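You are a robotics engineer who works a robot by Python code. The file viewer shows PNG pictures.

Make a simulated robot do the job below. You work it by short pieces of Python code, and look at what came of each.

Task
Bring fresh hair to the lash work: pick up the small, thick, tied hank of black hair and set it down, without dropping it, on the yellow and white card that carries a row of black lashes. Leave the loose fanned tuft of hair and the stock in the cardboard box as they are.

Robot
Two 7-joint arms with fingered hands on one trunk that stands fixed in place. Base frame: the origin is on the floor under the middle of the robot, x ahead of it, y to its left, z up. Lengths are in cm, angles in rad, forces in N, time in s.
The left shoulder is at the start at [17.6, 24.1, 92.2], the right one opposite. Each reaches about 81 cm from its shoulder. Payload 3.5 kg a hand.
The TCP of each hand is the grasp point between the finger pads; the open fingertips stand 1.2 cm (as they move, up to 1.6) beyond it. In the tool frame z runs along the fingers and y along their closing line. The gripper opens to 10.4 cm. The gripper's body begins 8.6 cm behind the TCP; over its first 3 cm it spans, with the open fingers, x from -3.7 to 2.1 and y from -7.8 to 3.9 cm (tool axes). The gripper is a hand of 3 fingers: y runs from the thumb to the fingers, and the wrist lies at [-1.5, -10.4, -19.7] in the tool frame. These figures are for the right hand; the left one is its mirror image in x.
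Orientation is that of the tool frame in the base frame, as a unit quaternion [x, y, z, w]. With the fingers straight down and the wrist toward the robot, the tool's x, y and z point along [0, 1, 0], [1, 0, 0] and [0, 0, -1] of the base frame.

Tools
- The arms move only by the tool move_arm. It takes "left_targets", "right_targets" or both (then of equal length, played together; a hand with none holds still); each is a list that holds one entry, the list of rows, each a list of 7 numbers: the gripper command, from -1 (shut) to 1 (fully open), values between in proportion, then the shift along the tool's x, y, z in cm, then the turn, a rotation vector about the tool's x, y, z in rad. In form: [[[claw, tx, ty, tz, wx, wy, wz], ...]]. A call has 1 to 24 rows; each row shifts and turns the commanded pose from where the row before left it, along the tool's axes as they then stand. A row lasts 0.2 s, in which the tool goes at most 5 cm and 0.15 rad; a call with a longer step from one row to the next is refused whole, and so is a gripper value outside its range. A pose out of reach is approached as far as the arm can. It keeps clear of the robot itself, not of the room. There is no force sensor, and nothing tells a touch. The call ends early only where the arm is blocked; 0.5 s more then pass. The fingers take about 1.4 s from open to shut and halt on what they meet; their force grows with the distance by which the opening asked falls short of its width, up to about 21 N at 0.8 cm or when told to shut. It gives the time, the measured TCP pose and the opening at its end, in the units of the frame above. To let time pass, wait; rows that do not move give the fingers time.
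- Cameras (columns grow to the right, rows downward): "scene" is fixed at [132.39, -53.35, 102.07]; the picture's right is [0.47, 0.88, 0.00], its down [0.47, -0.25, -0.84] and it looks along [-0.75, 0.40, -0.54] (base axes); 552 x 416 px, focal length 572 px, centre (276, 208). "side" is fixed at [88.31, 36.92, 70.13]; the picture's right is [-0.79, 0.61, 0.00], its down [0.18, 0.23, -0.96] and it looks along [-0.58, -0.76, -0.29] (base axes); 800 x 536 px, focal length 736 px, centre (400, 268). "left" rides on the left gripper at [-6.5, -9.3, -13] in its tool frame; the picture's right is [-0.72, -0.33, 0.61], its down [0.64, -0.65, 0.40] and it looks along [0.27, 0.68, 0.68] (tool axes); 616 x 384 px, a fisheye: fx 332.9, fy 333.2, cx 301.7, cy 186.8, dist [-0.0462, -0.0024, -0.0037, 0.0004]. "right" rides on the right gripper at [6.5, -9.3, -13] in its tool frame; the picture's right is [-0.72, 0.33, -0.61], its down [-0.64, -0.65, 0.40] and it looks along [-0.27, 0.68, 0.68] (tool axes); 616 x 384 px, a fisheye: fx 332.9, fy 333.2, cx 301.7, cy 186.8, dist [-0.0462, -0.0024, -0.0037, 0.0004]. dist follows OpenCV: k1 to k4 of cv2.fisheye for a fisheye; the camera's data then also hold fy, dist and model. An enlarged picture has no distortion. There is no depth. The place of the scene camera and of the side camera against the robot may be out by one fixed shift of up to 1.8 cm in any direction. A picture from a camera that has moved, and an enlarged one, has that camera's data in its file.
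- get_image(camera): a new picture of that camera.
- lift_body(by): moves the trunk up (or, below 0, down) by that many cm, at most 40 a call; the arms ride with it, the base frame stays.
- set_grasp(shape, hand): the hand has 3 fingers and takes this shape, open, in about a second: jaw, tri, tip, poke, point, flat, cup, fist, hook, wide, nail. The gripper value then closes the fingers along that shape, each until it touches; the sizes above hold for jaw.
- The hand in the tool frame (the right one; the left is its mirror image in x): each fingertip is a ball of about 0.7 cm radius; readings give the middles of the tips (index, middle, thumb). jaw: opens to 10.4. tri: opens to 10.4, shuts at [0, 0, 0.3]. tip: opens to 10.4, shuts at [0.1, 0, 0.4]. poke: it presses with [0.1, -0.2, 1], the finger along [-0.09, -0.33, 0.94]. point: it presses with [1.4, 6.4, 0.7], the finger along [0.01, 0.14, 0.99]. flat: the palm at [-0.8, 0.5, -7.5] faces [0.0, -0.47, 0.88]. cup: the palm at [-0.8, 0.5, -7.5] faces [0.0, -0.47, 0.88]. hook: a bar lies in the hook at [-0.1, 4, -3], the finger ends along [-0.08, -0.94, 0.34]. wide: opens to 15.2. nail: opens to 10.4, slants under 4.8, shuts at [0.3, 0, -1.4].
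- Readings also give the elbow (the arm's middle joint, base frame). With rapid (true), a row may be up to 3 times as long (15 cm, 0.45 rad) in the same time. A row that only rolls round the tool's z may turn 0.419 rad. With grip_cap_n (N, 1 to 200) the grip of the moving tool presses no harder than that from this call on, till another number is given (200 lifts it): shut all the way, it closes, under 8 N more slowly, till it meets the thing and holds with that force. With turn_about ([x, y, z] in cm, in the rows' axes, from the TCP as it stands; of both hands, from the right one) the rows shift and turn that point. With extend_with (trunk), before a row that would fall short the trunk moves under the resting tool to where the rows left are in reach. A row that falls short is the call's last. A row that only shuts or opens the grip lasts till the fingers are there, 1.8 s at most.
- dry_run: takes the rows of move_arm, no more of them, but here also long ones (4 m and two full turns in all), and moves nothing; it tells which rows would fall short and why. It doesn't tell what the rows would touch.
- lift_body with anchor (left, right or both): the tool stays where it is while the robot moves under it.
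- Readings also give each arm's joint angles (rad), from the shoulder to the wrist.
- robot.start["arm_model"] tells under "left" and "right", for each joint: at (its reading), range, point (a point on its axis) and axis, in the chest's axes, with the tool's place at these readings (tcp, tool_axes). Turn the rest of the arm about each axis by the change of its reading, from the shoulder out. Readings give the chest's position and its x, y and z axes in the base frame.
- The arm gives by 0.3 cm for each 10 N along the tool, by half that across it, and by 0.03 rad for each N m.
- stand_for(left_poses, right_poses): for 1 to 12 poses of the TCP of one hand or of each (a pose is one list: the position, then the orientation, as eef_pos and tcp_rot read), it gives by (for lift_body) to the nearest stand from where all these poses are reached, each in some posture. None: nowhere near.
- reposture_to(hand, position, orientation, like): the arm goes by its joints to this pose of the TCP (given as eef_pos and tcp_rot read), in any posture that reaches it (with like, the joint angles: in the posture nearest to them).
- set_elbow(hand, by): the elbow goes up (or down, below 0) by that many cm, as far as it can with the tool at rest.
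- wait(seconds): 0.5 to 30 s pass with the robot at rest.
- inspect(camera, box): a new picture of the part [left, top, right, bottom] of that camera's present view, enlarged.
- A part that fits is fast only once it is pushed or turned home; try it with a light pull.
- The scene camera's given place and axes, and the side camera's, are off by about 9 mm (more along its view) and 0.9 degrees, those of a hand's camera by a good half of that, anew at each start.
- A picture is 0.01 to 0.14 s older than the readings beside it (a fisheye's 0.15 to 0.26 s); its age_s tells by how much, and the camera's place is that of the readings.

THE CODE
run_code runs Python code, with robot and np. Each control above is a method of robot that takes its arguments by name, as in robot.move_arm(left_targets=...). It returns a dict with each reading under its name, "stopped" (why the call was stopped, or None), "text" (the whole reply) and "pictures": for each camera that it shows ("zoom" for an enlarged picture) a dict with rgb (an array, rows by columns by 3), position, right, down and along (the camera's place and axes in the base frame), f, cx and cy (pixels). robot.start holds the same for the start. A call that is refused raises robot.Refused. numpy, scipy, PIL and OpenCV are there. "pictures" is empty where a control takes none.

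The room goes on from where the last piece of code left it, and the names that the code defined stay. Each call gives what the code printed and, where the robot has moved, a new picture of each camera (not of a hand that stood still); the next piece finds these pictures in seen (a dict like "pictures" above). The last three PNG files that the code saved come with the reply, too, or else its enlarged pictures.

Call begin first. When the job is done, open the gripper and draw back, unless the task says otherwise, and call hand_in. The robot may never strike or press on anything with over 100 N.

Request:
begin()

```text
The code runs in /workdir/runs/start0.
time: 0.0
left_eef_pos: [56.49, 5.31, 64.83]
left_tcp_rot: [0.707, 0.707, 0.0, 0.0]
left_grip_width: 10.35
left_shape: jaw
left_fingertips: [[-0.57, 5.81, 0.3], [1.11, 5.86, 0.44], [-0.03, -5.84, 0.24]]
left_joint angles: [0.932, 0.054, -0.7, 2.089, -0.073, -1.927, 0.674]
left_elbow: [33.68, 23.71, 66.23]
right_eef_pos: [41.9, -40.72, 48.82]
right_tcp_rot: [0.707, 0.707, 0.001, 0.0]
right_grip_width: 10.35
right_shape: jaw
right_fingertips: [[0.61, 5.82, 0.34], [-1.13, 5.88, 0.33], [0.0, -5.86, 0.25]]
right_joint angles: [-0.279, 0.653, 0.344, 2.14, 0.63, -0.845, 0.134]
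right_elbow: [4.19, -43.22, 73.08]
trunk travel left (down, up): [-2.5, 72.9]
chest position: [15.88, 0.02, 93.06]
chest axes: [[0.8984, 0.0, -0.4392], [0.0, 1.0, 0.0], [0.4392, 0.0, 0.8984]]
at 0 s; pictures: scene, right, left, side
```

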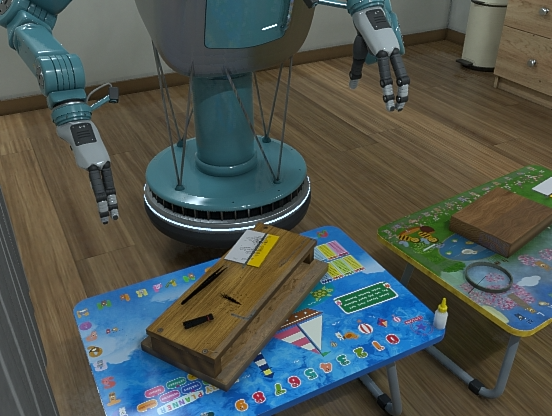

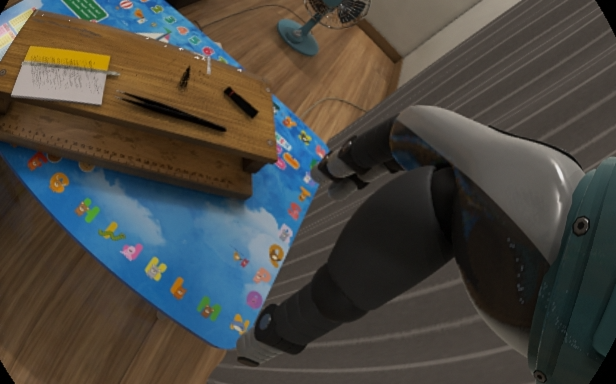

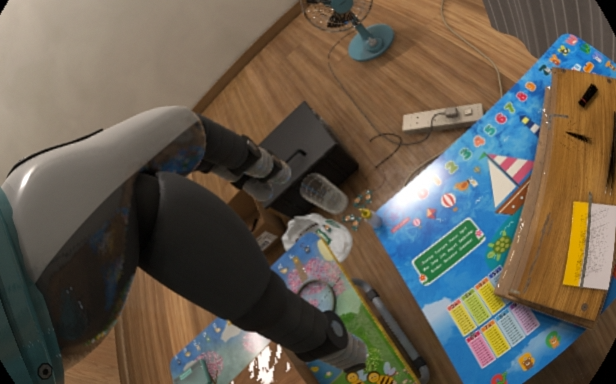

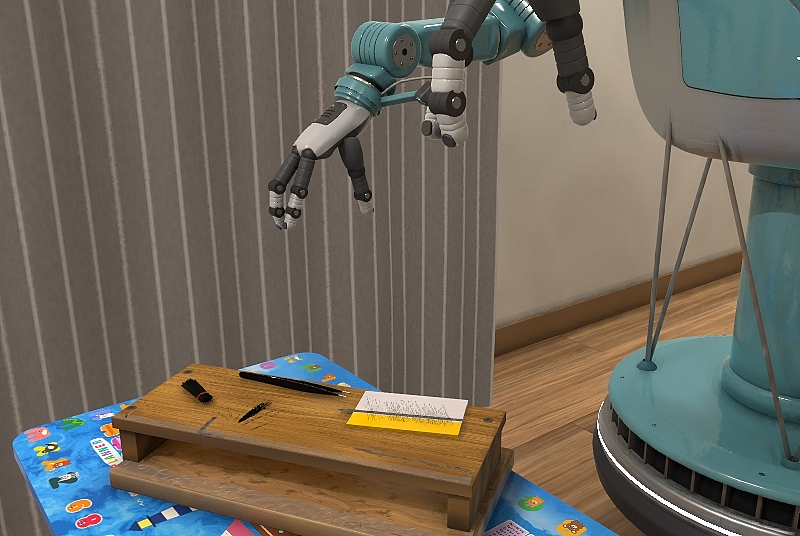

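```python
from PIL import Image
print(robot.start.keys())
P=robot.start['pictures']
for k,v in P.items(): print(k,{a:b for a,b in v.items() if a!='rgb'})
z1=robot.inspect(camera='side',box=[150,350,310,457])['pictures']['zoom']
z2=robot.inspect(camera='scene',box=[140,215,330,365])['pictures']['zoom']
z3=robot.inspect(camera='right',box=[150,40,290,145])['pictures']['zoom']
for z in (z1,z2,z3): print({a:b for a,b in z.items() if a!='rgb'}, z['rgb'].shape)
print(robot.start['arm_model'])
```

```text
dict_keys(['stopped', 'text', 'time', 'left_eef_pos', 'left_tcp_rot', 'left_grip_width', 'left_shape', 'left_fingertips', 'left_joint angles', 'left_elbow', 'right_eef_pos', 'right_tcp_rot', 'right_grip_width', 'right_shape', 'right_fingertips', 'right_joint angles', 'right_elbow', 'trunk travel left (down, up)', 'chest position', 'chest axes', 'pictures', 'arm_model'])
scene {'position': array([132.39, -53.35, 102.07]), 'right': array([0.4689, 0.8833, 0.    ]), 'down': array([ 0.474 , -0.2516, -0.8438]), 'along': array([-0.7453,  0.3956, -0.5366]), 'f': 571.5, 'cx': 276.0, 'cy': 208.0, 'age_s': 0.064}
right {'position': array([ 32.64, -34.31,  61.87]), 'right': array([ 0.3274, -0.7177,  0.6146]), 'down': array([-0.6515, -0.6425, -0.4032]), 'along': array([ 0.6842, -0.2685, -0.678 ]), 'f': 332.9, 'cx': 301.7, 'cy': 186.8, 'fy': 333.2, 'dist': array([-0.0462, -0.0024, -0.0037,  0.0004]), 'model': 'fisheye', 'age_s': 0.205}
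left {'position': array([47.11, -1.24, 77.84]), 'right': array([-0.3279, -0.7187, -0.6131]), 'down': array([-0.6543,  0.641 , -0.4016]), 'along': array([ 0.6816,  0.2694, -0.6804]), 'f': 332.9, 'cx': 301.7, 'cy': 186.8, 'fy': 333.2, 'dist': array([-0.0462, -0.0024, -0.0037,  0.0004]), 'model': 'fisheye', 'age_s': 0.208}
side {'position': array([88.31, 36.92, 70.13]), 'right': array([-0.7942,  0.6077,  0.    ]), 'down': array([ 0.1768,  0.2311, -0.9567]), 'along': array([-0.5814, -0.7598, -0.291 ]), 'f': 736.3, 'cx': 400.0, 'cy': 268.0, 'age_s': 0.087}
{'position': array([88.31, 36.92, 70.13]), 'right': array([-0.7942,  0.6077,  0.    ]), 'down': array([ 0.1768,  0.2311, -0.9567]), 'along': array([-0.5814, -0.7598, -0.291 ]), 'f': 3681.6, 'cx': 1250.0, 'cy': -409.5, 'age_s': 0.087} (536, 800, 3)
{'position': array([132.39, -53.35, 102.07]), 'right': array([0.4689, 0.8833, 0.    ]), 'down': array([ 0.474 , -0.2516, -0.8438]), 'along': array([-0.7453,  0.3956, -0.5366]), 'f': 1584.9, 'cx': 389.7, 'cy': -19.4, 'age_s': 0.064} (416, 552, 3)
{'position': array([ 32.64, -34.31,  61.87]), 'right': array([ 0.3274, -0.7177,  0.6146]), 'down': array([-0.6515, -0.6425, -0.4032]), 'along': array([ 0.6842, -0.2685, -0.678 ]), 'f': 1213.7, 'cx': 658.7, 'cy': 703.2, 'age_s': 0.205} (616, 616, 3)
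{'left': {'at': [0.93166, 0.05323, -0.69953, 2.08968, -0.07261, -1.92632, 0.67352], 'range': [[-1.15192, 2.96706], [-0.40143, 2.56563], [-2.56563, 2.56563], [0.03491, 2.51327], [-2.86234, 2.86234], [-2.00713, 2.00713], [-3.00197, 3.00197]], 'point': [[2.0, 17.35, 0.0], [2.0, 24.05, 0.0], [9.25, 24.53, -5.39], [27.56, 23.81, -16.26], [30.46, 17.82, -9.67], [30.89, 6.75, 5.68], [35.79, 6.75, 3.18]], 'axis': [[0.0, -1.0, 0.0], [0.5965, 0.0, 0.8026], [-0.8015, -0.0533, 0.5956], [-0.3513, -0.7641, -0.5411], [-0.0228, 0.5847, -0.8109], [-0.2825, -0.7819, -0.5558], [-0.8911, -0.0007, 0.4538]], 'slides': [False, False, False, False, False, False, False], 'tcp': [48.92, 5.25, -7.47], 'tool_axes': [[-0.0007, 1.0, 0.0001], [0.8987, 0.0006, 0.4385], [0.4385, 0.0004, -0.8987]]}, 'right': {'at': [-0.2789, 0.65258, 0.34435, 2.13925, 0.62971, -0.84439, 0.13439], 'range': [[-1.15192, 2.96706], [-0.40143, 2.56563], [-2.56563, 2.56563], [0.03491, 2.51327], [-2.86234, 2.86234], [-2.00713, 2.00713], [-3.00197, 3.00197]], 'point': [[2.0, -17.35, 0.0], [2.0, -24.05, 0.0], [0.02, -29.55, -6.91], [-1.83, -43.14, -23.21], [7.39, -44.12, -21.96], [24.96, -42.21, -15.17], [29.86, -42.21, -17.66]], 'axis': [[0.0, -1.0, 0.0], [-0.9614, 0.0, 0.2753], [-0.2187, -0.6073, -0.7638], [-0.1672, -0.7478, 0.6425], [0.9279, 0.101, 0.3589], [0.0612, -0.9908, 0.1205], [0.8913, -0.0001, -0.4535]], 'slides': [False, False, False, False, False, False, False], 'tcp': [43.0, -40.71, -28.31], 'tool_axes': [[-0.0004, 1.0, -0.001], [0.8986, 0.0009, 0.4389], [0.4389, -0.0007, -0.8986]]}}
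at 0 s; pictures: 002_zoom.png, 003_zoom.png, 004_zoom.png
```

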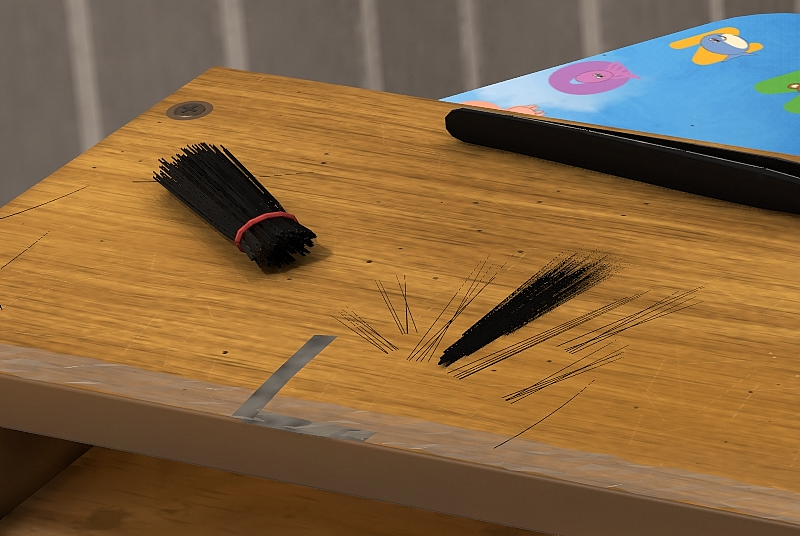

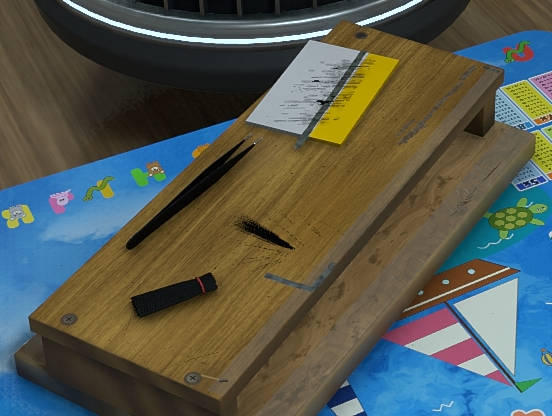

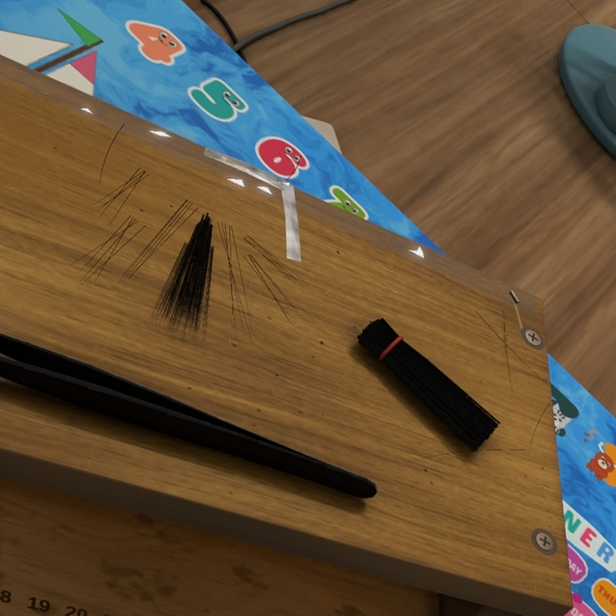

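```python
import cv2
from scipy.spatial.transform import Rotation as R
def ray(c,u,v):
    if c.get('model')=='fisheye':
        K=np.array([[c['f'],0,c['cx']],[0,c['fy'],c['cy']],[0,0,1.]])
        p=cv2.fisheye.undistortPoints(np.array([[[u,v]]],float),K,np.array(c['dist'],float))[0,0]
    else: p=[(u-c['cx'])/c['f'],(v-c['cy'])/c['f']]
    d=c['right']*p[0]+c['down']*p[1]+c['along']
    return np.array(c['position']),d/np.linalg.norm(d)
def tri(*obs):
    A=np.zeros((3,3));b=np.zeros(3);rs=[ray(*o) for o in obs]
    for o,d in rs:
        M=np.eye(3)-np.outer(d,d);A+=M;b+=M@o
    p=np.linalg.solve(A,b)
    return p.round(2),[round(float(np.linalg.norm(np.cross(p-o,d))),2) for o,d in rs]
def onz(c,u,v,z):
    o,d=ray(c,u,v);return (o+d*(z-o[2])/d[2]).round(2)
def proj(c,p):
    q=np.array(p)-c['position'];x=np.array([q@c['right'],q@c['down'],q@c['along']])
    if c.get('model')=='fisheye':
        K=np.array([[c['f'],0,c['cx']],[0,c['fy'],c['cy']],[0,0,1.]])
        return cv2.fisheye.projectPoints(x.reshape(1,1,3),np.zeros(3),np.zeros(3),K,np.array(c['dist'],float))[0][0,0]
    return np.array([c['cx']+c['f']*x[0]/x[2],c['cy']+c['f']*x[1]/x[2]])
print('screw near',tri((z1,189,110),(z2,69,319),(z3,544,541)))
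print('screw far',tri((z2,192,378),(z3,533,337)))
print('tuft tip',tri((z1,443,364),(z2,294,248),(z3,207,214)))
print('tape end',tri((z1,324,336),(z2,266,275),(z3,294,260)))
print('band',tri((z1,266,222),(z2,201,285),(z3,391,347)))
print('hank end',tri((z1,187,162),(z2,135,307),(z3,487,437)))
print('hank head',tri((z1,290,248),(z2,214,282),(z3,369,329)))
z4=robot.inspect(camera='side',box=[330,360,490,467])['pictures']['zoom']
z5=robot.inspect(camera='right',box=[0,20,140,125])['pictures']['zoom']
z6=robot.inspect(camera='left',box=[510,60,616,330])['pictures']['zoom']
```

```text
screw near (array([ 61.79, -38.28,  34.55]), [0.75, 0.8, 0.67])
screw far (array([ 70.42, -33.79,  34.36]), [0.55, 0.55])
tuft tip (array([ 62.56, -24.02,  34.54]), [0.92, 0.87, 0.91])
tape end (array([ 63.85, -26.55,  34.47]), [0.87, 0.9, 0.86])
band (array([ 63.26, -30.57,  35.09]), [0.87, 0.96, 0.76])
hank end (array([ 63.21, -34.68,  35.03]), [0.74, 0.83, 0.7])
hank head (array([ 63.23, -29.69,  34.92]), [0.92, 0.93, 0.83])
at 0 s; pictures: 005_zoom.png, 006_zoom.png, 007_zoom.png
```

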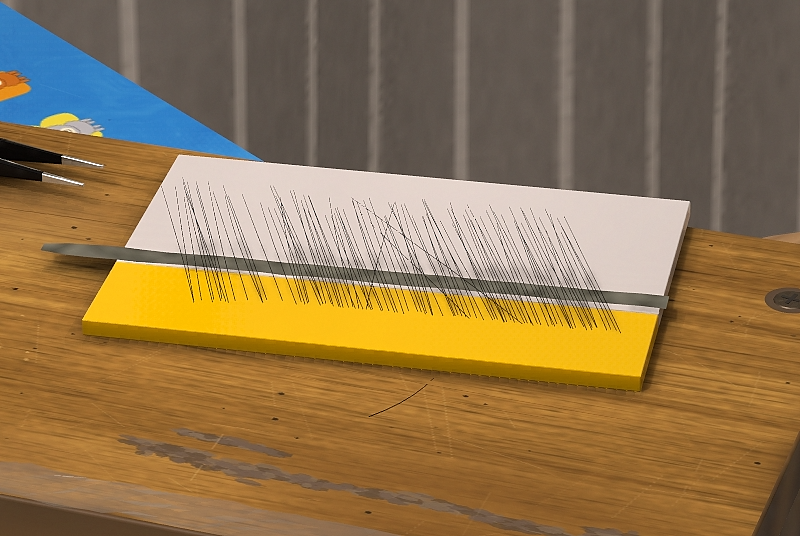

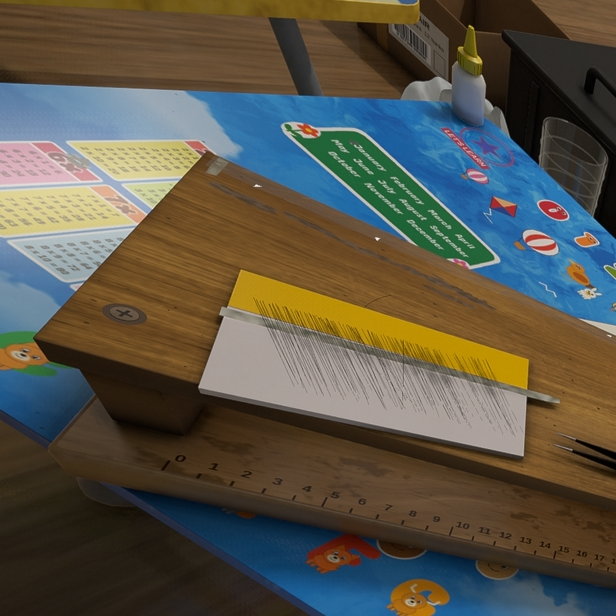

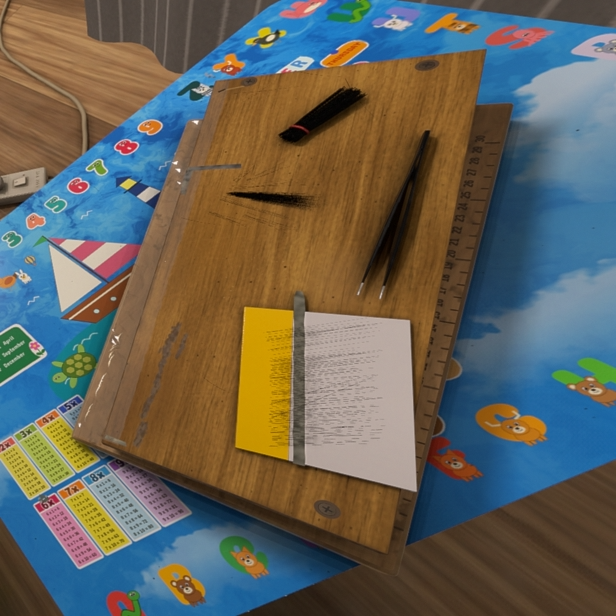

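```python
print('card yellow-right',tri((z4,83,321),(z2,341,145),(z5,529,360),(z6,245,307)))
print('card yellow-left',tri((z4,641,377),(z2,399,58),(z5,241,270),(z6,236,447)))
print('card white-left',tri((z4,690,201),(z2,308,40),(z5,199,388),(z6,417,491)))
print('card white-right',tri((z4,179,155),(z2,246,121),(z5,524,456),(z6,411,320)))
print('screw L',tri((z4,787,300),(z2,361,35),(z5,121,314),(z6,327,509)))
print('screw near hand cams',tri((z3,544,541),(z6,426,65)))
print('screw far hand cams',tri((z3,533,337),(z6,249,82)))
print('tuft hand cams',tri((z3,207,214),(z6,228,194)))
print('band hand cams',tri((z3,391,347),(z6,300,128)))
print('screwL hand cams',tri((z5,121,314),(z6,327,509)))
q0=[0.7071,0.7071,0,0]
print(robot.stand_for(right_poses=[[63.2,-32,35]+q0,[63.2,-32,45]+q0,[52,-13,36]+q0])['text'])
print(robot.dry_run(right_targets=[[[1,8.7,21.3,0,0,0,0],[1,0,0,14,0,0,0],[1,0,0,-6,0,0,0],[1,19,-11,0,0,0,0],[1,0,0,6,0,0,0]]])['text'])
```

```text
card yellow-right (array([ 55.08, -16.81,  34.78]), [1.28, 0.71, 1.06, 0.33])
card yellow-left (array([48.19, -8.57, 34.83]), [1.35, 0.62, 1.17, 0.27])
card white-left (array([ 42.76, -13.24,  34.81]), [1.42, 0.54, 1.06, 0.3])
card white-right (array([ 49.64, -21.42,  34.88]), [1.28, 0.67, 0.99, 0.34])
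screw L (array([43.62, -9.34, 34.48]), [1.35, 0.62, 1.06, 0.27])
screw near hand cams (array([ 63.16, -39.  ,  33.65]), [0.09, 0.09])
screw far hand cams (array([ 71.14, -34.26,  33.56]), [0.12, 0.12])
tuft hand cams (array([ 63.76, -24.46,  33.6 ]), [0.17, 0.17])
band hand cams (array([ 64.51, -31.17,  34.23]), [0.05, 0.05])
screwL hand cams (array([43.99, -9.73, 33.56]), [0.22, 0.22])
by: 0.0
every row is in reach
right fingertips at the last pose, as now bent (base frame): [[58.1, -12.4, 34.4], [58.2, -14.1, 34.3], [46.4, -13.0, 34.5]]
at 0 s; pictures: scene, side
```

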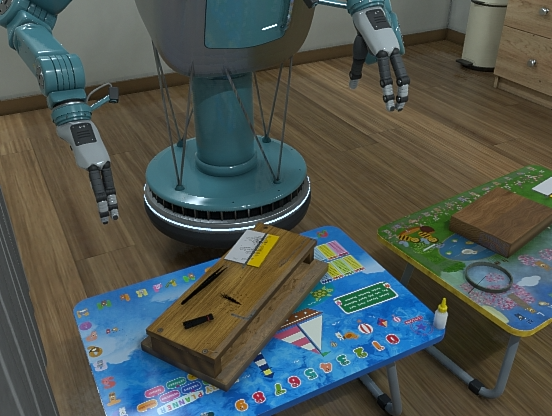

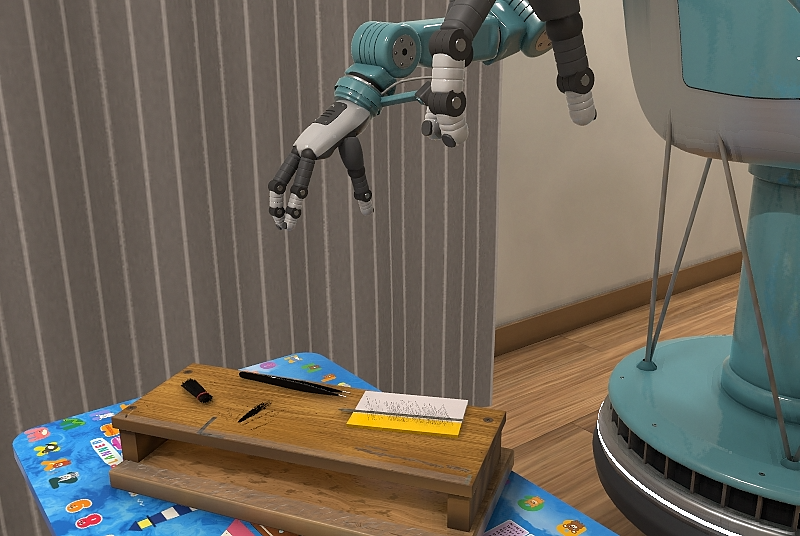

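```python
state=dict(robot.start)
def pose(s=None):
    s=s or state
    return np.array(s['right_eef_pos'],float),R.from_quat(s['right_tcp_rot'])
R0=R.from_matrix(np.array([[0,1,0],[1,0,0],[0,0,-1.]]).T)
def Rz(deg): return R.from_euler('z',deg,degrees=True)*R0
cmd=[np.array([41.9,-40.72,48.82]),R0]
def plan(p,Rt,g,step=3.0,rstep=0.12):
    p0,r0=cmd
    p=np.array(p,float)
    dr=(r0.inv()*Rt).as_rotvec()
    n=int(max(1,np.ceil(np.linalg.norm(p-p0)/step),np.ceil(np.linalg.norm(dr)/rstep)))
    rows=[];r=r0
    for i in range(n):
        t=r.inv().apply((p-p0)/n)
        rows.append([float(g),*map(float,t),*map(float,dr/n)])
        r=r*R.from_rotvec(dr/n)
    return rows
def show(s):
    print('t',s['time'],'stopped',s['stopped'],'pos',s['right_eef_pos'],'rot',s['right_tcp_rot'],'w',s['right_grip_width'],'tips',s['right_fingertips'])
def go(p,Rt,g,step=3.0,rstep=0.12,**kw):
    global state
    rows=plan(p,Rt,g,step,rstep)
    for i in range(0,len(rows),24):
        s=robot.move_arm(right_targets=[rows[i:i+24]],**kw)
        state=s
        if s['stopped']: 
            print(s['text']); cmd[0],cmd[1]=pose(s); return s
    cmd[0],cmd[1]=np.array(p,float),Rt
    show(s)
    return s
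views=[]
def snap(name,target=(63.5,-31,33.8),half=70):
    robot.wait(seconds=0.5)
    c=robot.get_image(camera='right')['pictures']['right']
    u,v=proj(c,target)
    box=[int(max(0,u-half)),int(max(0,v-half)),int(min(616,u+half)),int(min(384,v+half))]
    z=robot.inspect(camera='right',box=box)['pictures']['zoom']
    views.append(dict(name=name,c=c,z=z,pose=pose()))
    Image.fromarray(z['rgb']).save(f'{name}.png')
    return z
s=go([56,-38,46],R0,1)
print(s['text'])
za=snap('va',half=110)
```

```text
t 1.5 stopped None pos [56.1, -37.74, 45.85] rot [0.706, 0.708, 0.0, 0.0] w 10.35 tips [[0.61, 5.82, 0.34], [-1.13, 5.88, 0.33], [0.0, -5.86, 0.25]]
time: 1.5
left_eef_pos: [56.49, 5.32, 64.84]
left_tcp_rot: [0.707, 0.707, 0.0, 0.0]
left_grip_width: 10.35
left_shape: jaw
left_fingertips: [[-0.57, 5.81, 0.3], [1.11, 5.86, 0.44], [-0.03, -5.84, 0.24]]
left_joint angles: [0.932, 0.054, -0.7, 2.089, -0.073, -1.927, 0.674]
left_elbow: [33.68, 23.71, 66.23]
right_eef_pos: [56.1, -37.74, 45.85]
right_tcp_rot: [0.706, 0.708, 0.0, 0.0]
right_grip_width: 10.35
right_shape: jaw
right_fingertips: [[0.61, 5.82, 0.34], [-1.13, 5.88, 0.33], [0.0, -5.86, 0.25]]
right_joint angles: [0.349, 0.606, -0.031, 1.754, 0.504, -0.96, 0.157]
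right_elbow: [17.86, -41.11, 67.02]
right joints allow a turn about the tool's z of: [3.491, -2.967]
trunk travel left (down, up): [-2.5, 72.9]
chest position: [15.87, 0.02, 93.06]
chest axes: [[0.8984, 0.0, -0.4391], [0.0, 1.0, 0.0], [0.4391, 0.0, 0.8984]]
at 2 s; pictures: scene, right, side, va.png
```

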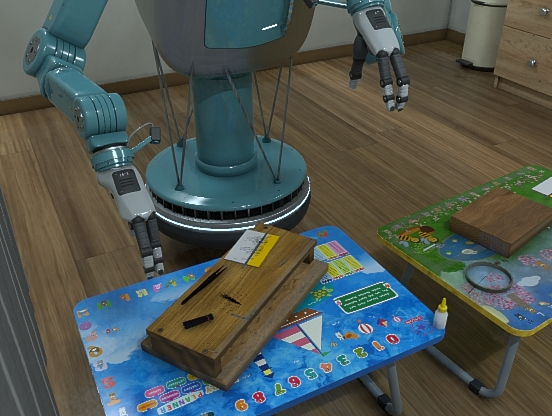

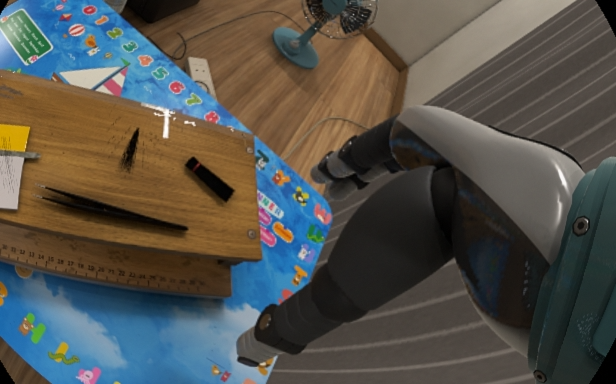

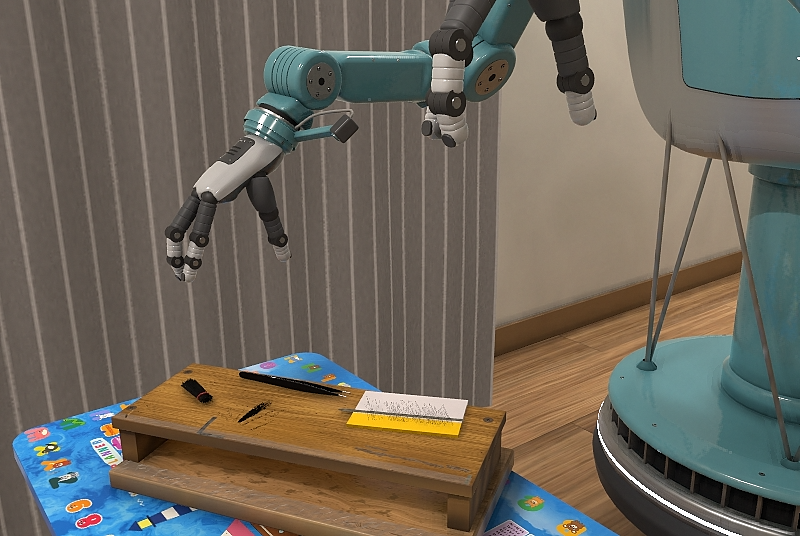

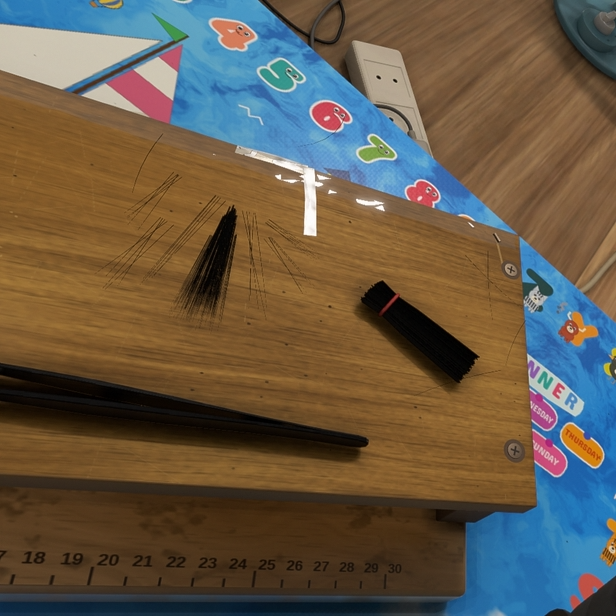

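```python
go([66,-36,43],Rz(35),1)
zb=snap('vb',half=110)
go([64,-30,42],R0,1)
zc=snap('vc',half=110)
go([60,-26,42],Rz(-40),1)
zd=snap('vd',half=110)
```

```text
t 3.7 stopped None pos [66.13, -36.09, 43.03] rot [0.462, 0.887, 0.001, -0.002] w 10.35 tips [[0.61, 5.82, 0.34], [-1.13, 5.88, 0.33], [0.0, -5.86, 0.25]]
t 5.7 stopped None pos [64.05, -30.06, 42.03] rot [0.709, 0.705, 0.001, -0.002] w 10.35 tips [[0.61, 5.82, 0.34], [-1.13, 5.88, 0.33], [0.0, -5.86, 0.25]]
t 7.8 stopped None pos [60.01, -25.97, 41.82] rot [0.906, 0.423, 0.002, 0.0] w 10.35 tips [[0.61, 5.82, 0.34], [-1.13, 5.88, 0.33], [0.0, -5.86, 0.25]]
at 8 s; pictures: scene, right, side, vb.png, vc.png, vd.png
```

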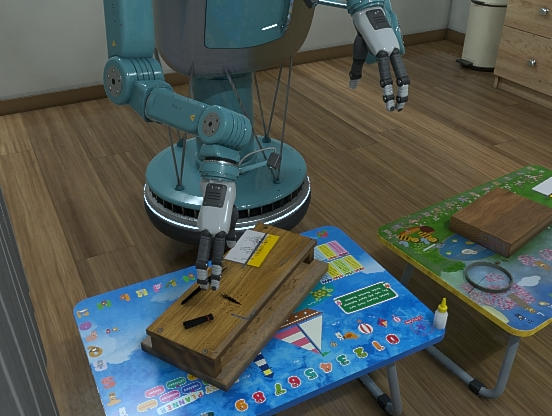

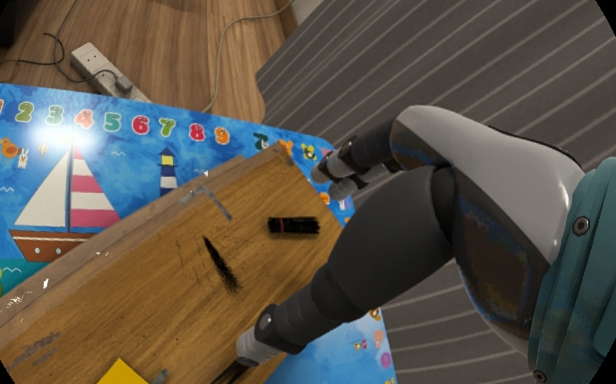

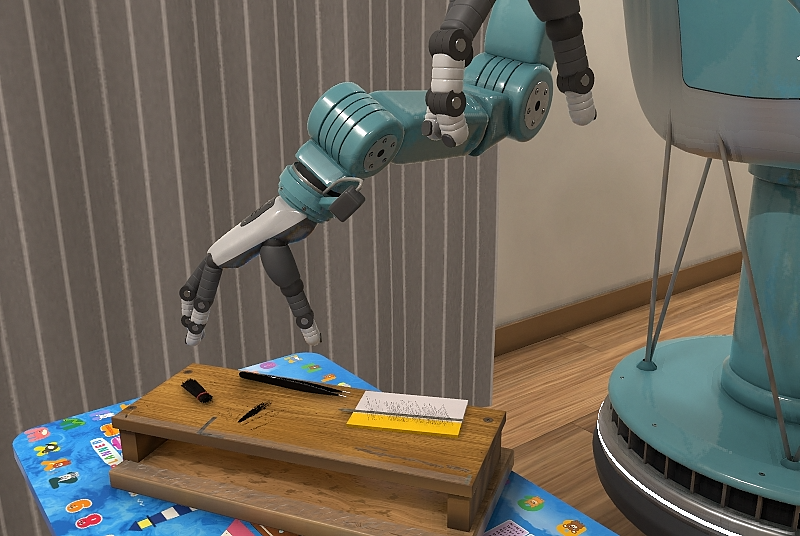

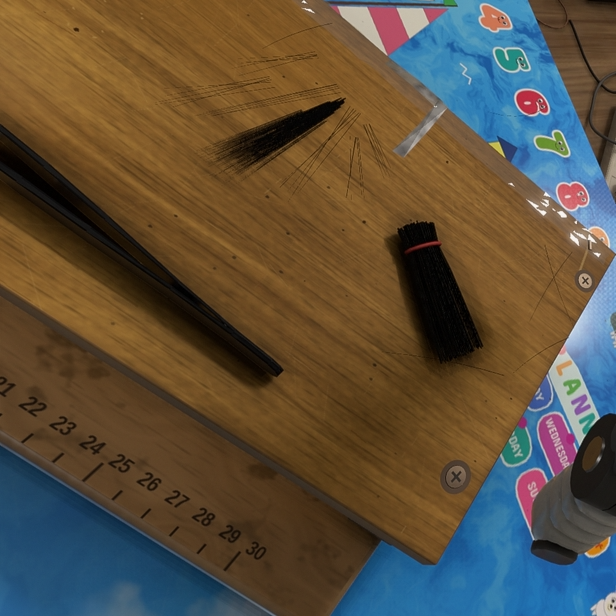

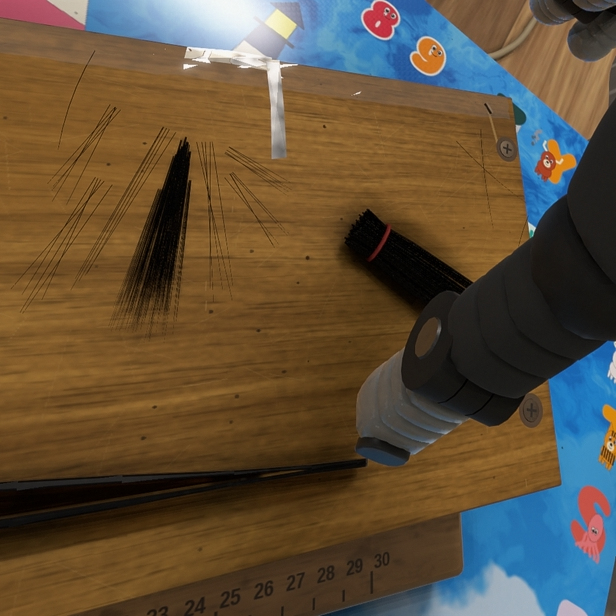

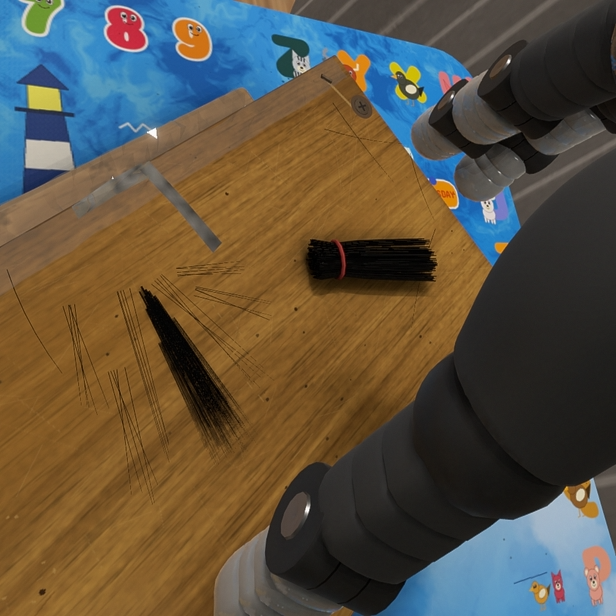

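```python
from scipy.optimize import least_squares
pz={'z3':(z3,pose(robot.start))}
for n,v in zip(['za','zb','zc','zd'],views): pz[n]=(v['z'],v['pose'])
obs={
'screwN':dict(z3=(544,541),za=(514,450),zb=(456,476),zc=(531,411)),
'screwF':dict(z3=(533,337),za=(511,269),zb=(585,281),zc=(507,148),zd=(362,106)),
'tape':dict(z3=(294,260),za=(310,236),zb=(400,153),zc=(279,158),zd=(215,247)),
'spA':dict(z3=(339,252),za=(350,222),zb=(447,162),zc=(324,126),zd=(227,194)),
'spB':dict(z3=(321,343),za=(330,307),zb=(364,222),zc=(309,260),zd=(296,309)),
'tuft':dict(z3=(207,214),za=(233,207),zb=(344,100),zc=(185,139),zd=(144,289)),
}
def corr(c,ps,m):
    Rt=ps[1]; dR=Rt*R.from_rotvec(m[3:6])*Rt.inv()
    d=dict(c); d['position']=c['position']+Rt.apply(m[:3])
    for k in('right','down','along'): d[k]=dR.apply(c[k])
    return d
def BA(obs):
    names=list(obs)
    x0=np.concatenate([np.zeros(6)]+[tri(*[(pz[k][0],*uv) for k,uv in obs[n].items()])[0] for n in names])
    def res(x):
        r=list(x[:3]/0.35)+list(x[3:6]/0.007)
        for i,n in enumerate(names):
            for k,uv in obs[n].items():
                r+=list((proj(corr(*pz[k],x[:6]),x[6+3*i:9+3*i])-uv)/2.0)
        return np.array(r)
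    s=least_squares(res,x0)
    cov=np.linalg.inv(s.jac.T@s.jac); sd=np.sqrt(np.diag(cov))
    print('mount',s.x[:6].round(4),sd[:6].round(4),'rms px',2*np.sqrt(np.mean(s.fun[6:]**2)))
    for i,n in enumerate(names): print(n,x0[6+3*i:9+3*i],s.x[6+3*i:9+3*i].round(2),sd[6+3*i:9+3*i].round(2))
    return s.x[:6]
M=BA(obs)
C={k:corr(*pz[k],M) for k in pz}
print('band',tri((C['z3'],391,347),(C['za'],389,304),(C['zb'],422,245),(C['zc'],382,243),(C['zd'],343,259)))
print('end',tri((C['z3'],487,437),(C['za'],469,369),(C['zb'],461,355),(C['zd'],436,260)))
print('head',tri((C['z3'],369,329),(C['za'],371,289),(C['zb'],415,226),(C['zc'],357,227),(C['zd'],310,259)))
```

```text
mount [-0.0207 -0.4626 -0.0445  0.0031  0.0094 -0.0083] [0.1143 0.0916 0.3498 0.0034 0.0059 0.0023] rms px 1.5356637092742498
screwN [ 62.8  -38.75  34.06] [ 62.41 -38.52  33.88] [0.1  0.08 0.39]
screwF [ 70.55 -34.07  34.15] [ 70.44 -33.78  33.72] [0.09 0.07 0.4 ]
tape [ 64.73 -26.96  34.06] [ 64.48 -26.61  33.66] [0.06 0.05 0.39]
spA [ 66.49 -27.6   34.11] [ 66.28 -27.25  33.71] [0.07 0.05 0.4 ]
spB [ 62.64 -29.42  34.14] [ 62.36 -29.13  33.75] [0.07 0.06 0.39]
tuft [ 63.42 -24.47  34.18] [ 63.12 -24.08  33.82] [0.06 0.05 0.39]
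band (array([ 63.76, -30.71,  34.49]), [0.06, 0.13, 0.13, 0.04, 0.12])
end (array([ 63.75, -34.89,  34.47]), [0.07, 0.1, 0.06, 0.14])
head (array([ 63.94, -29.79,  34.13]), [0.05, 0.07, 0.09, 0.11, 0.09])
at 8 s; pictures: none, as the robot has not moved
```

```python
Rt1=R.from_euler('y',25,degrees=True)*R0   # fingers lean back toward the robot
Rt2=R.from_euler('x',25,degrees=True)*R0
print(Rt1.apply([0,0,1]),Rt2.apply([0,0,1]))
go([62,-33,46],R0,1)
Rt1=R.from_euler('y',-25,degrees=True)*R0
print(robot.dry_run(right_targets=[plan([66,-37,46],Rt1,1)])['text'])
go([66,-37,46],Rt1,1)
ze=snap('ve',half=110)
Rt3=R.from_euler('x',-25,degrees=True)*R0
print(robot.dry_run(right_targets=[plan([62,-41,44],Rt3,1)])['text'])
```

```text
[-0.42261826  0.         -0.90630779] [ 0.          0.42261826 -0.90630779]
t 9.9 stopped None pos [62.11, -32.93, 45.94] rot [0.705, 0.709, -0.002, 0.0] w 10.35 tips [[0.61, 5.82, 0.34], [-1.13, 5.88, 0.33], [0.0, -5.86, 0.25]]
every row is in reach
right fingertips at the last pose, as now bent (base frame): [[71.5, -36.4, 48.1], [71.6, -38.1, 48.1], [60.9, -37.0, 43.3]]
t 11.2 stopped None pos [66.14, -36.98, 46.05] rot [0.69, 0.691, 0.152, 0.154] w 10.35 tips [[0.61, 5.82, 0.34], [-1.13, 5.88, 0.33], [0.0, -5.86, 0.25]]
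every row is in reach
right fingertips at the last pose, as now bent (base frame): [[67.9, -40.6, 43.4], [68.0, -42.2, 44.1], [56.2, -41.1, 43.8]]
at 12 s; pictures: scene, right, side, ve.png
```

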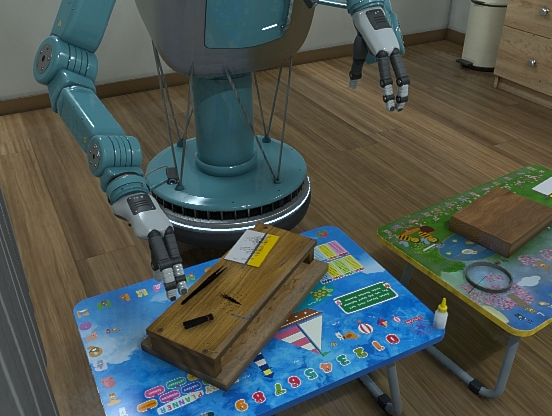

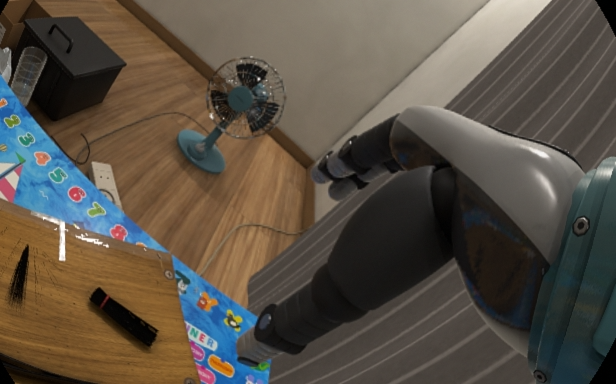

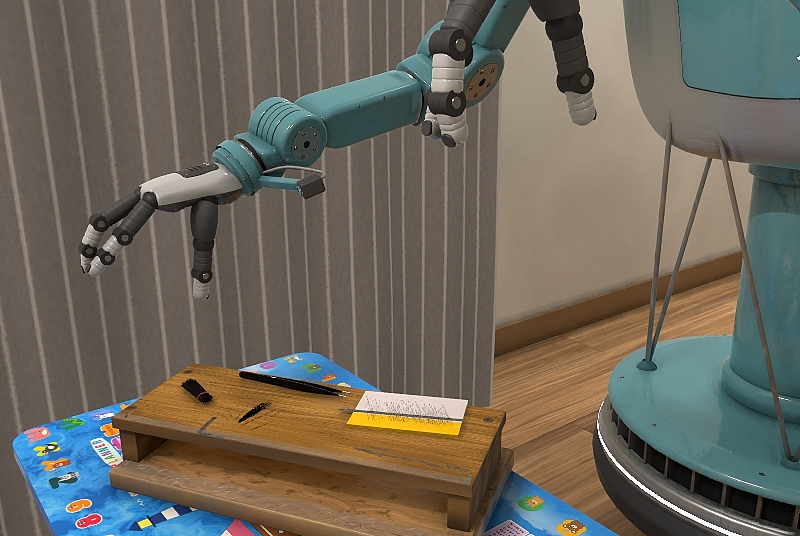

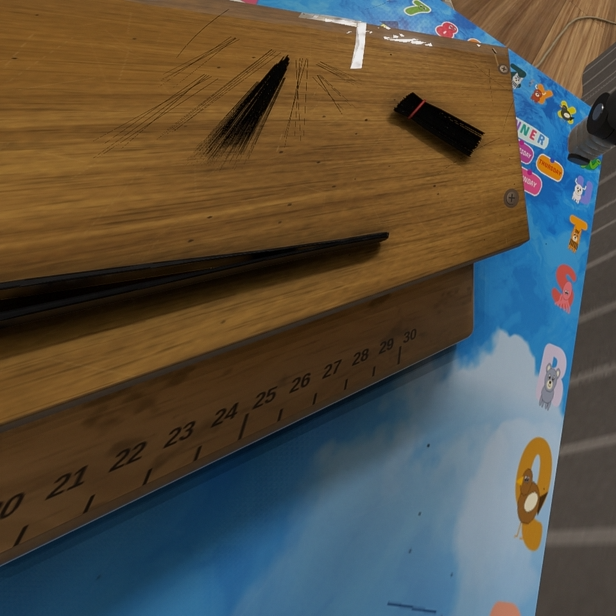

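```python
Rt3=R.from_euler('y',20,degrees=True)*R.from_euler('x',-15,degrees=True)*R0
d=robot.dry_run(right_targets=[plan([55,-38,44],Rt3,1)]);print(d['text'])
if 'every row is in reach' in d['text']:
    go([55,-38,44],Rt3,1)
    zf=snap('vf',half=110)
```

```text
every row is in reach
right fingertips at the last pose, as now bent (base frame): [[60.4, -37.5, 41.6], [60.6, -39.2, 41.9], [49.5, -38.1, 45.8]]
t 13.6 stopped None pos [55.22, -38.1, 43.96] rot [0.673, 0.707, -0.214, -0.031] w 10.35 tips [[0.61, 5.82, 0.34], [-1.13, 5.88, 0.33], [0.0, -5.86, 0.25]]
at 14 s; pictures: scene, right, side, vf.png
```

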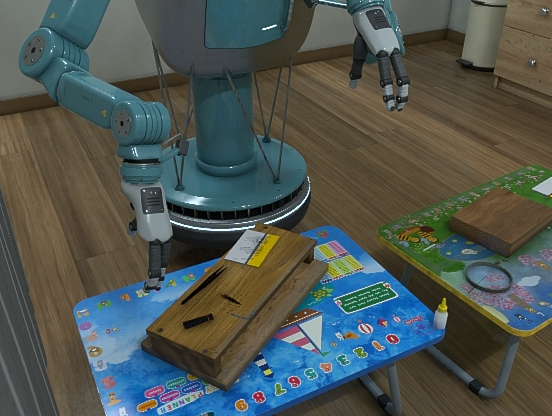

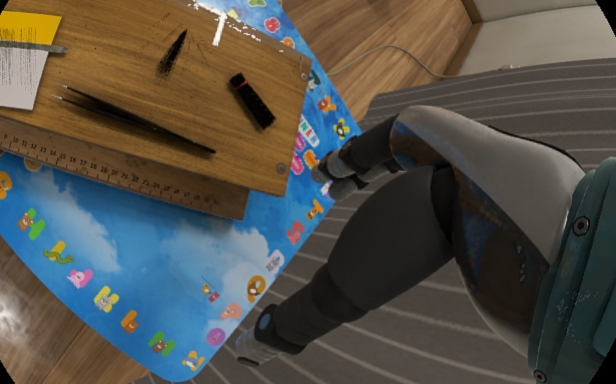

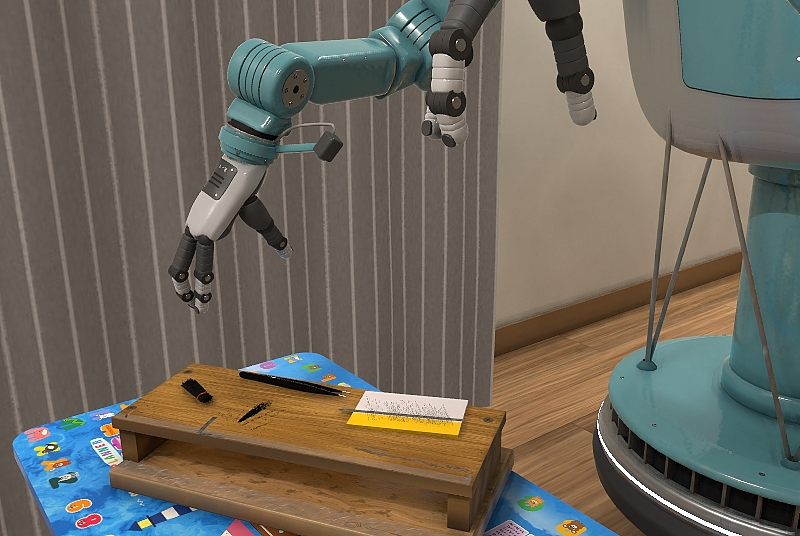

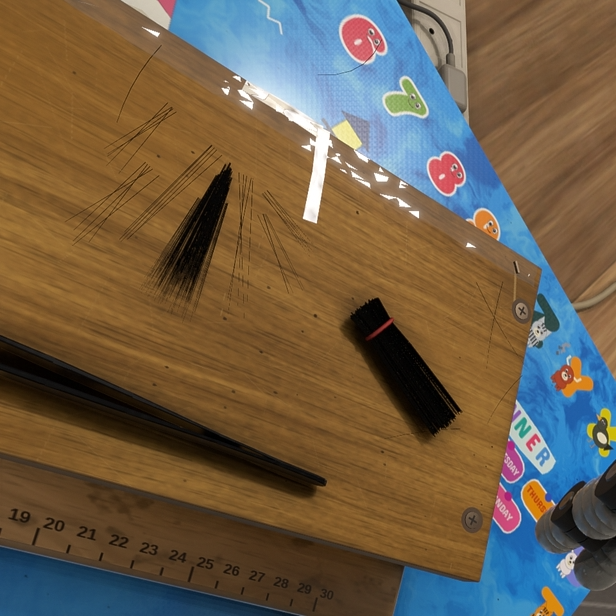

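```python
pz['ze']=(views[4]['z'],views[4]['pose']);pz['zf']=(views[5]['z'],views[5]['pose'])
obs['screwN'].update(ze=(511,197),zf=(472,520))
obs['screwF'].update(ze=(504,69),zf=(521,311))
obs['tape'].update(ze=(356,68),zf=(310,221))
obs['spA'].update(ze=(390,57),zf=(357,213))
obs['spB'].update(ze=(362,117),zf=(314,315))
obs['tuft'].update(ze=(287,57),zf=(228,165))
M=BA(obs)
C={k:corr(*pz[k],M) for k in pz}
print('band',tri((C['z3'],391,347),(C['za'],389,304),(C['zb'],422,245),(C['zc'],382,243),(C['zd'],343,259),(C['zf'],380,330)))
print('end',tri((C['z3'],487,437),(C['za'],469,369),(C['zb'],461,355),(C['zd'],436,260),(C['zf'],446,423)))
print('head',tri((C['z3'],369,329),(C['za'],371,289),(C['zb'],415,226),(C['zc'],357,227),(C['zd'],310,259),(C['zf'],366,305)))
for uv in [(408,300),(463,285),(438,360),(483,346),(400,230),(434,224)]: print(uv,onz(C['zb'],*uv,34.3))
go([63.8,-32.2,42],R0,1)
s=robot.set_grasp(shape='nail',hand='right');show(s)
s=robot.move_arm(right_targets=[[[-0.45,0,0,0,0,0,0]]]);show(s);state=s
```

```text
mount [-0.1209 -0.4201 -0.1158  0.0016  0.0123 -0.0096] [0.0811 0.0767 0.0766 0.0023 0.0035 0.0014] rms px 1.5351073700603755
screwN [ 62.82 -38.74  34.04] [ 62.47 -38.49  33.99] [0.09 0.07 0.14]
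screwF [ 70.54 -34.05  34.17] [ 70.42 -33.76  33.89] [0.08 0.06 0.18]
tape [ 64.72 -26.95  34.1 ] [ 64.49 -26.62  33.85] [0.06 0.05 0.18]
spA [ 66.48 -27.59  34.12] [ 66.28 -27.25  33.89] [0.06 0.05 0.18]
spB [ 62.62 -29.35  34.21] [ 62.37 -29.09  33.95] [0.06 0.05 0.16]
tuft [ 63.41 -24.45  34.21] [ 63.13 -24.1   34.02] [0.06 0.05 0.18]
band (array([ 63.77, -30.71,  34.65]), [0.04, 0.13, 0.14, 0.04, 0.12, 0.06])
end (array([ 63.77, -34.86,  34.62]), [0.05, 0.09, 0.07, 0.15, 0.1])
head (array([ 63.97, -29.8 ,  34.31]), [0.03, 0.08, 0.09, 0.11, 0.09, 0.07])
(408, 300) [ 62.87 -32.32  34.3 ]
(463, 285) [ 64.96 -32.38  34.3 ]
(438, 360) [ 63.15 -34.67  34.3 ]
(483, 346) [ 64.86 -34.79  34.3 ]
(400, 230) [ 63.43 -29.73  34.3 ]
(434, 224) [ 64.72 -29.78  34.3 ]
t 15.3 stopped None pos [63.99, -32.23, 41.88] rot [0.708, 0.706, -0.001, -0.001] w 10.35 tips [[0.61, 5.82, 0.34], [-1.13, 5.88, 0.33], [0.0, -5.86, 0.25]]
t 16.2 stopped None pos [63.8, -32.19, 41.85] rot [0.708, 0.706, -0.002, 0.0] w 9.74 tips [[-0.01, 5.79, 0.21], [-1.02, -0.22, -4.13], [0.0, -5.86, 0.25]]
t 18.3 stopped None pos [63.8, -32.19, 41.85] rot [0.708, 0.706, -0.002, 0.0] w 2.83 tips [[0.25, 2.07, -1.43], [-0.92, -0.4, -4.69], [0.18, -2.18, -1.49]]
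at 18 s; pictures: scene, right, side
```

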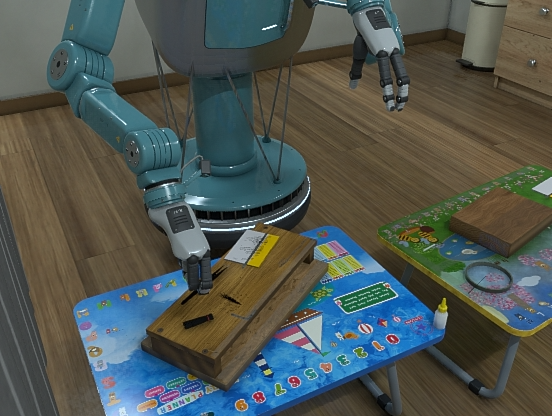

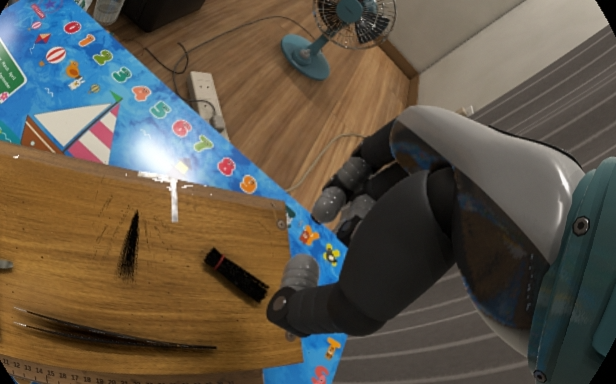

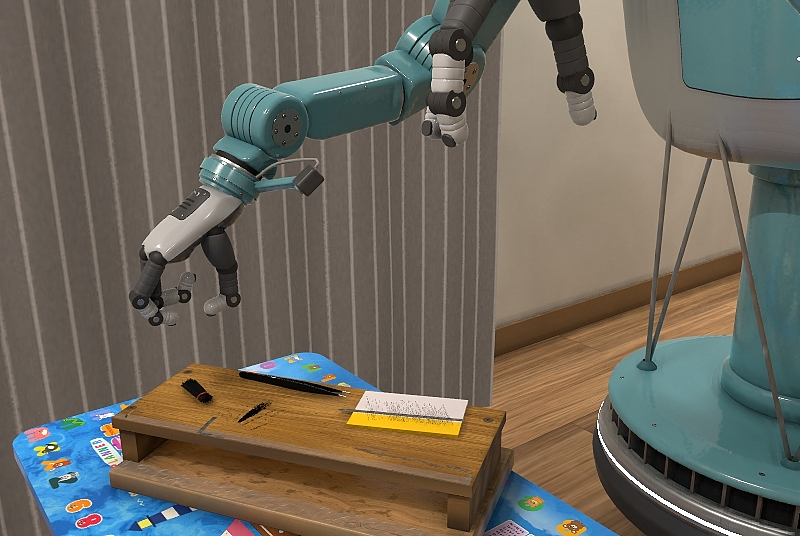

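```python
z=robot.inspect(camera='side',box=[110,260,290,420])['pictures']['zoom']
z=robot.inspect(camera='right',box=[190,160,370,340])['pictures']['zoom']
p,r=pose()
for t in state['right_fingertips']:
    w=p+r.apply(t); print(w.round(2),proj(corr(z,(p,r),M),w).round())
z=robot.inspect(camera='scene',box=[150,250,270,340])['pictures']['zoom']
```

```text
[ 65.87 -31.94  43.27] [452. 144.]
[ 63.41 -33.1   46.54] [611. 232.]
[ 61.62 -32.    43.35] [374. 344.]
at 18 s; pictures: 047_zoom.png, 048_zoom.png, 049_zoom.png
```

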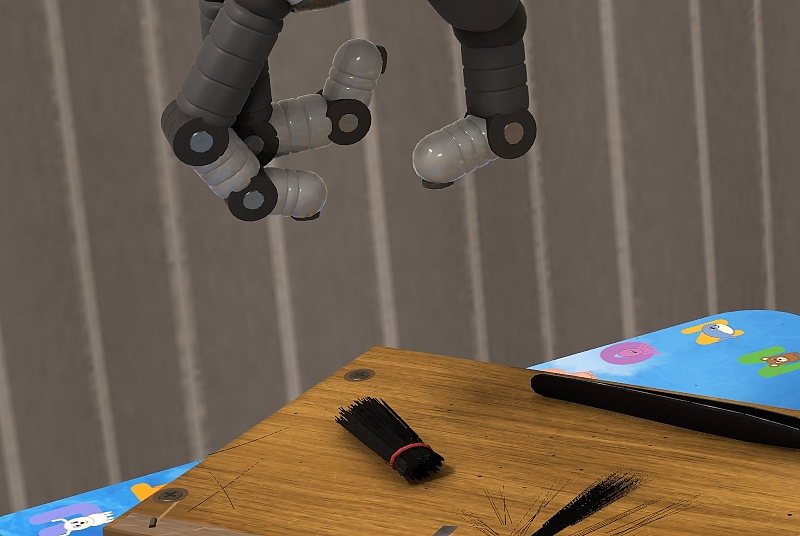

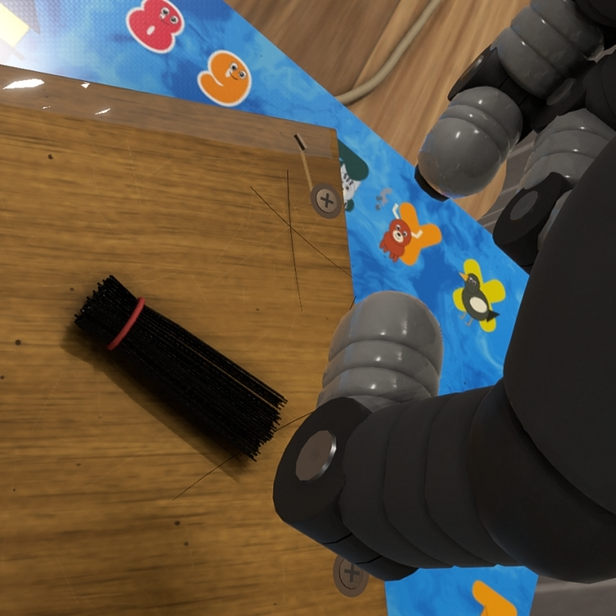

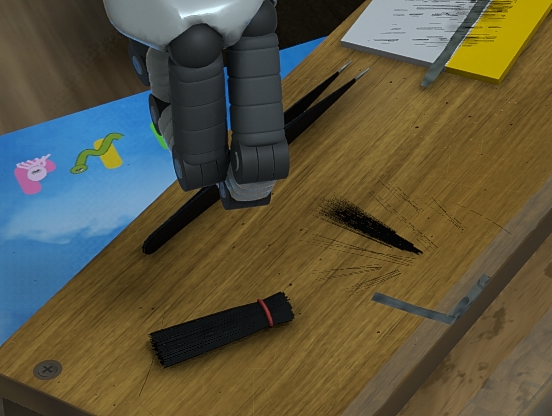

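```python
print('tw end',tri((C['z3'],376,490),(C['za'],367,441),(C['zb'],281,372),(C['zc'],366,462),(C['ze'],388,236),(C['zf'],326,482)))
zg_c=corr(seen['right'],pose(),M)
for uv in [(180,285),(100,225),(0,135),(0,165)]: print('tw',onz(C['zb'],*uv,34.6))
# hank outline: edges in several views; fit a cone/elliptic section by silhouettes
zz=robot.inspect(camera='right',box=[195,230,285,320])['pictures']['zoom']
zs=robot.inspect(camera='side',box=[140,280,260,360])['pictures']['zoom']
zs2=robot.inspect(camera='side',box=[170,355,290,435])['pictures']['zoom']
```

```text
tw end (array([ 58.52, -33.41,  34.54]), [0.03, 0.1, 0.1, 0.01, 0.04, 0.03])
tw [ 56.87 -30.04  34.6 ]
tw [ 55.54 -27.82  34.6 ]
tw [ 54.05 -24.79  34.6 ]
tw [ 53.92 -25.68  34.6 ]
at 18 s; pictures: 050_zoom.png, 051_zoom.png, 052_zoom.png
```

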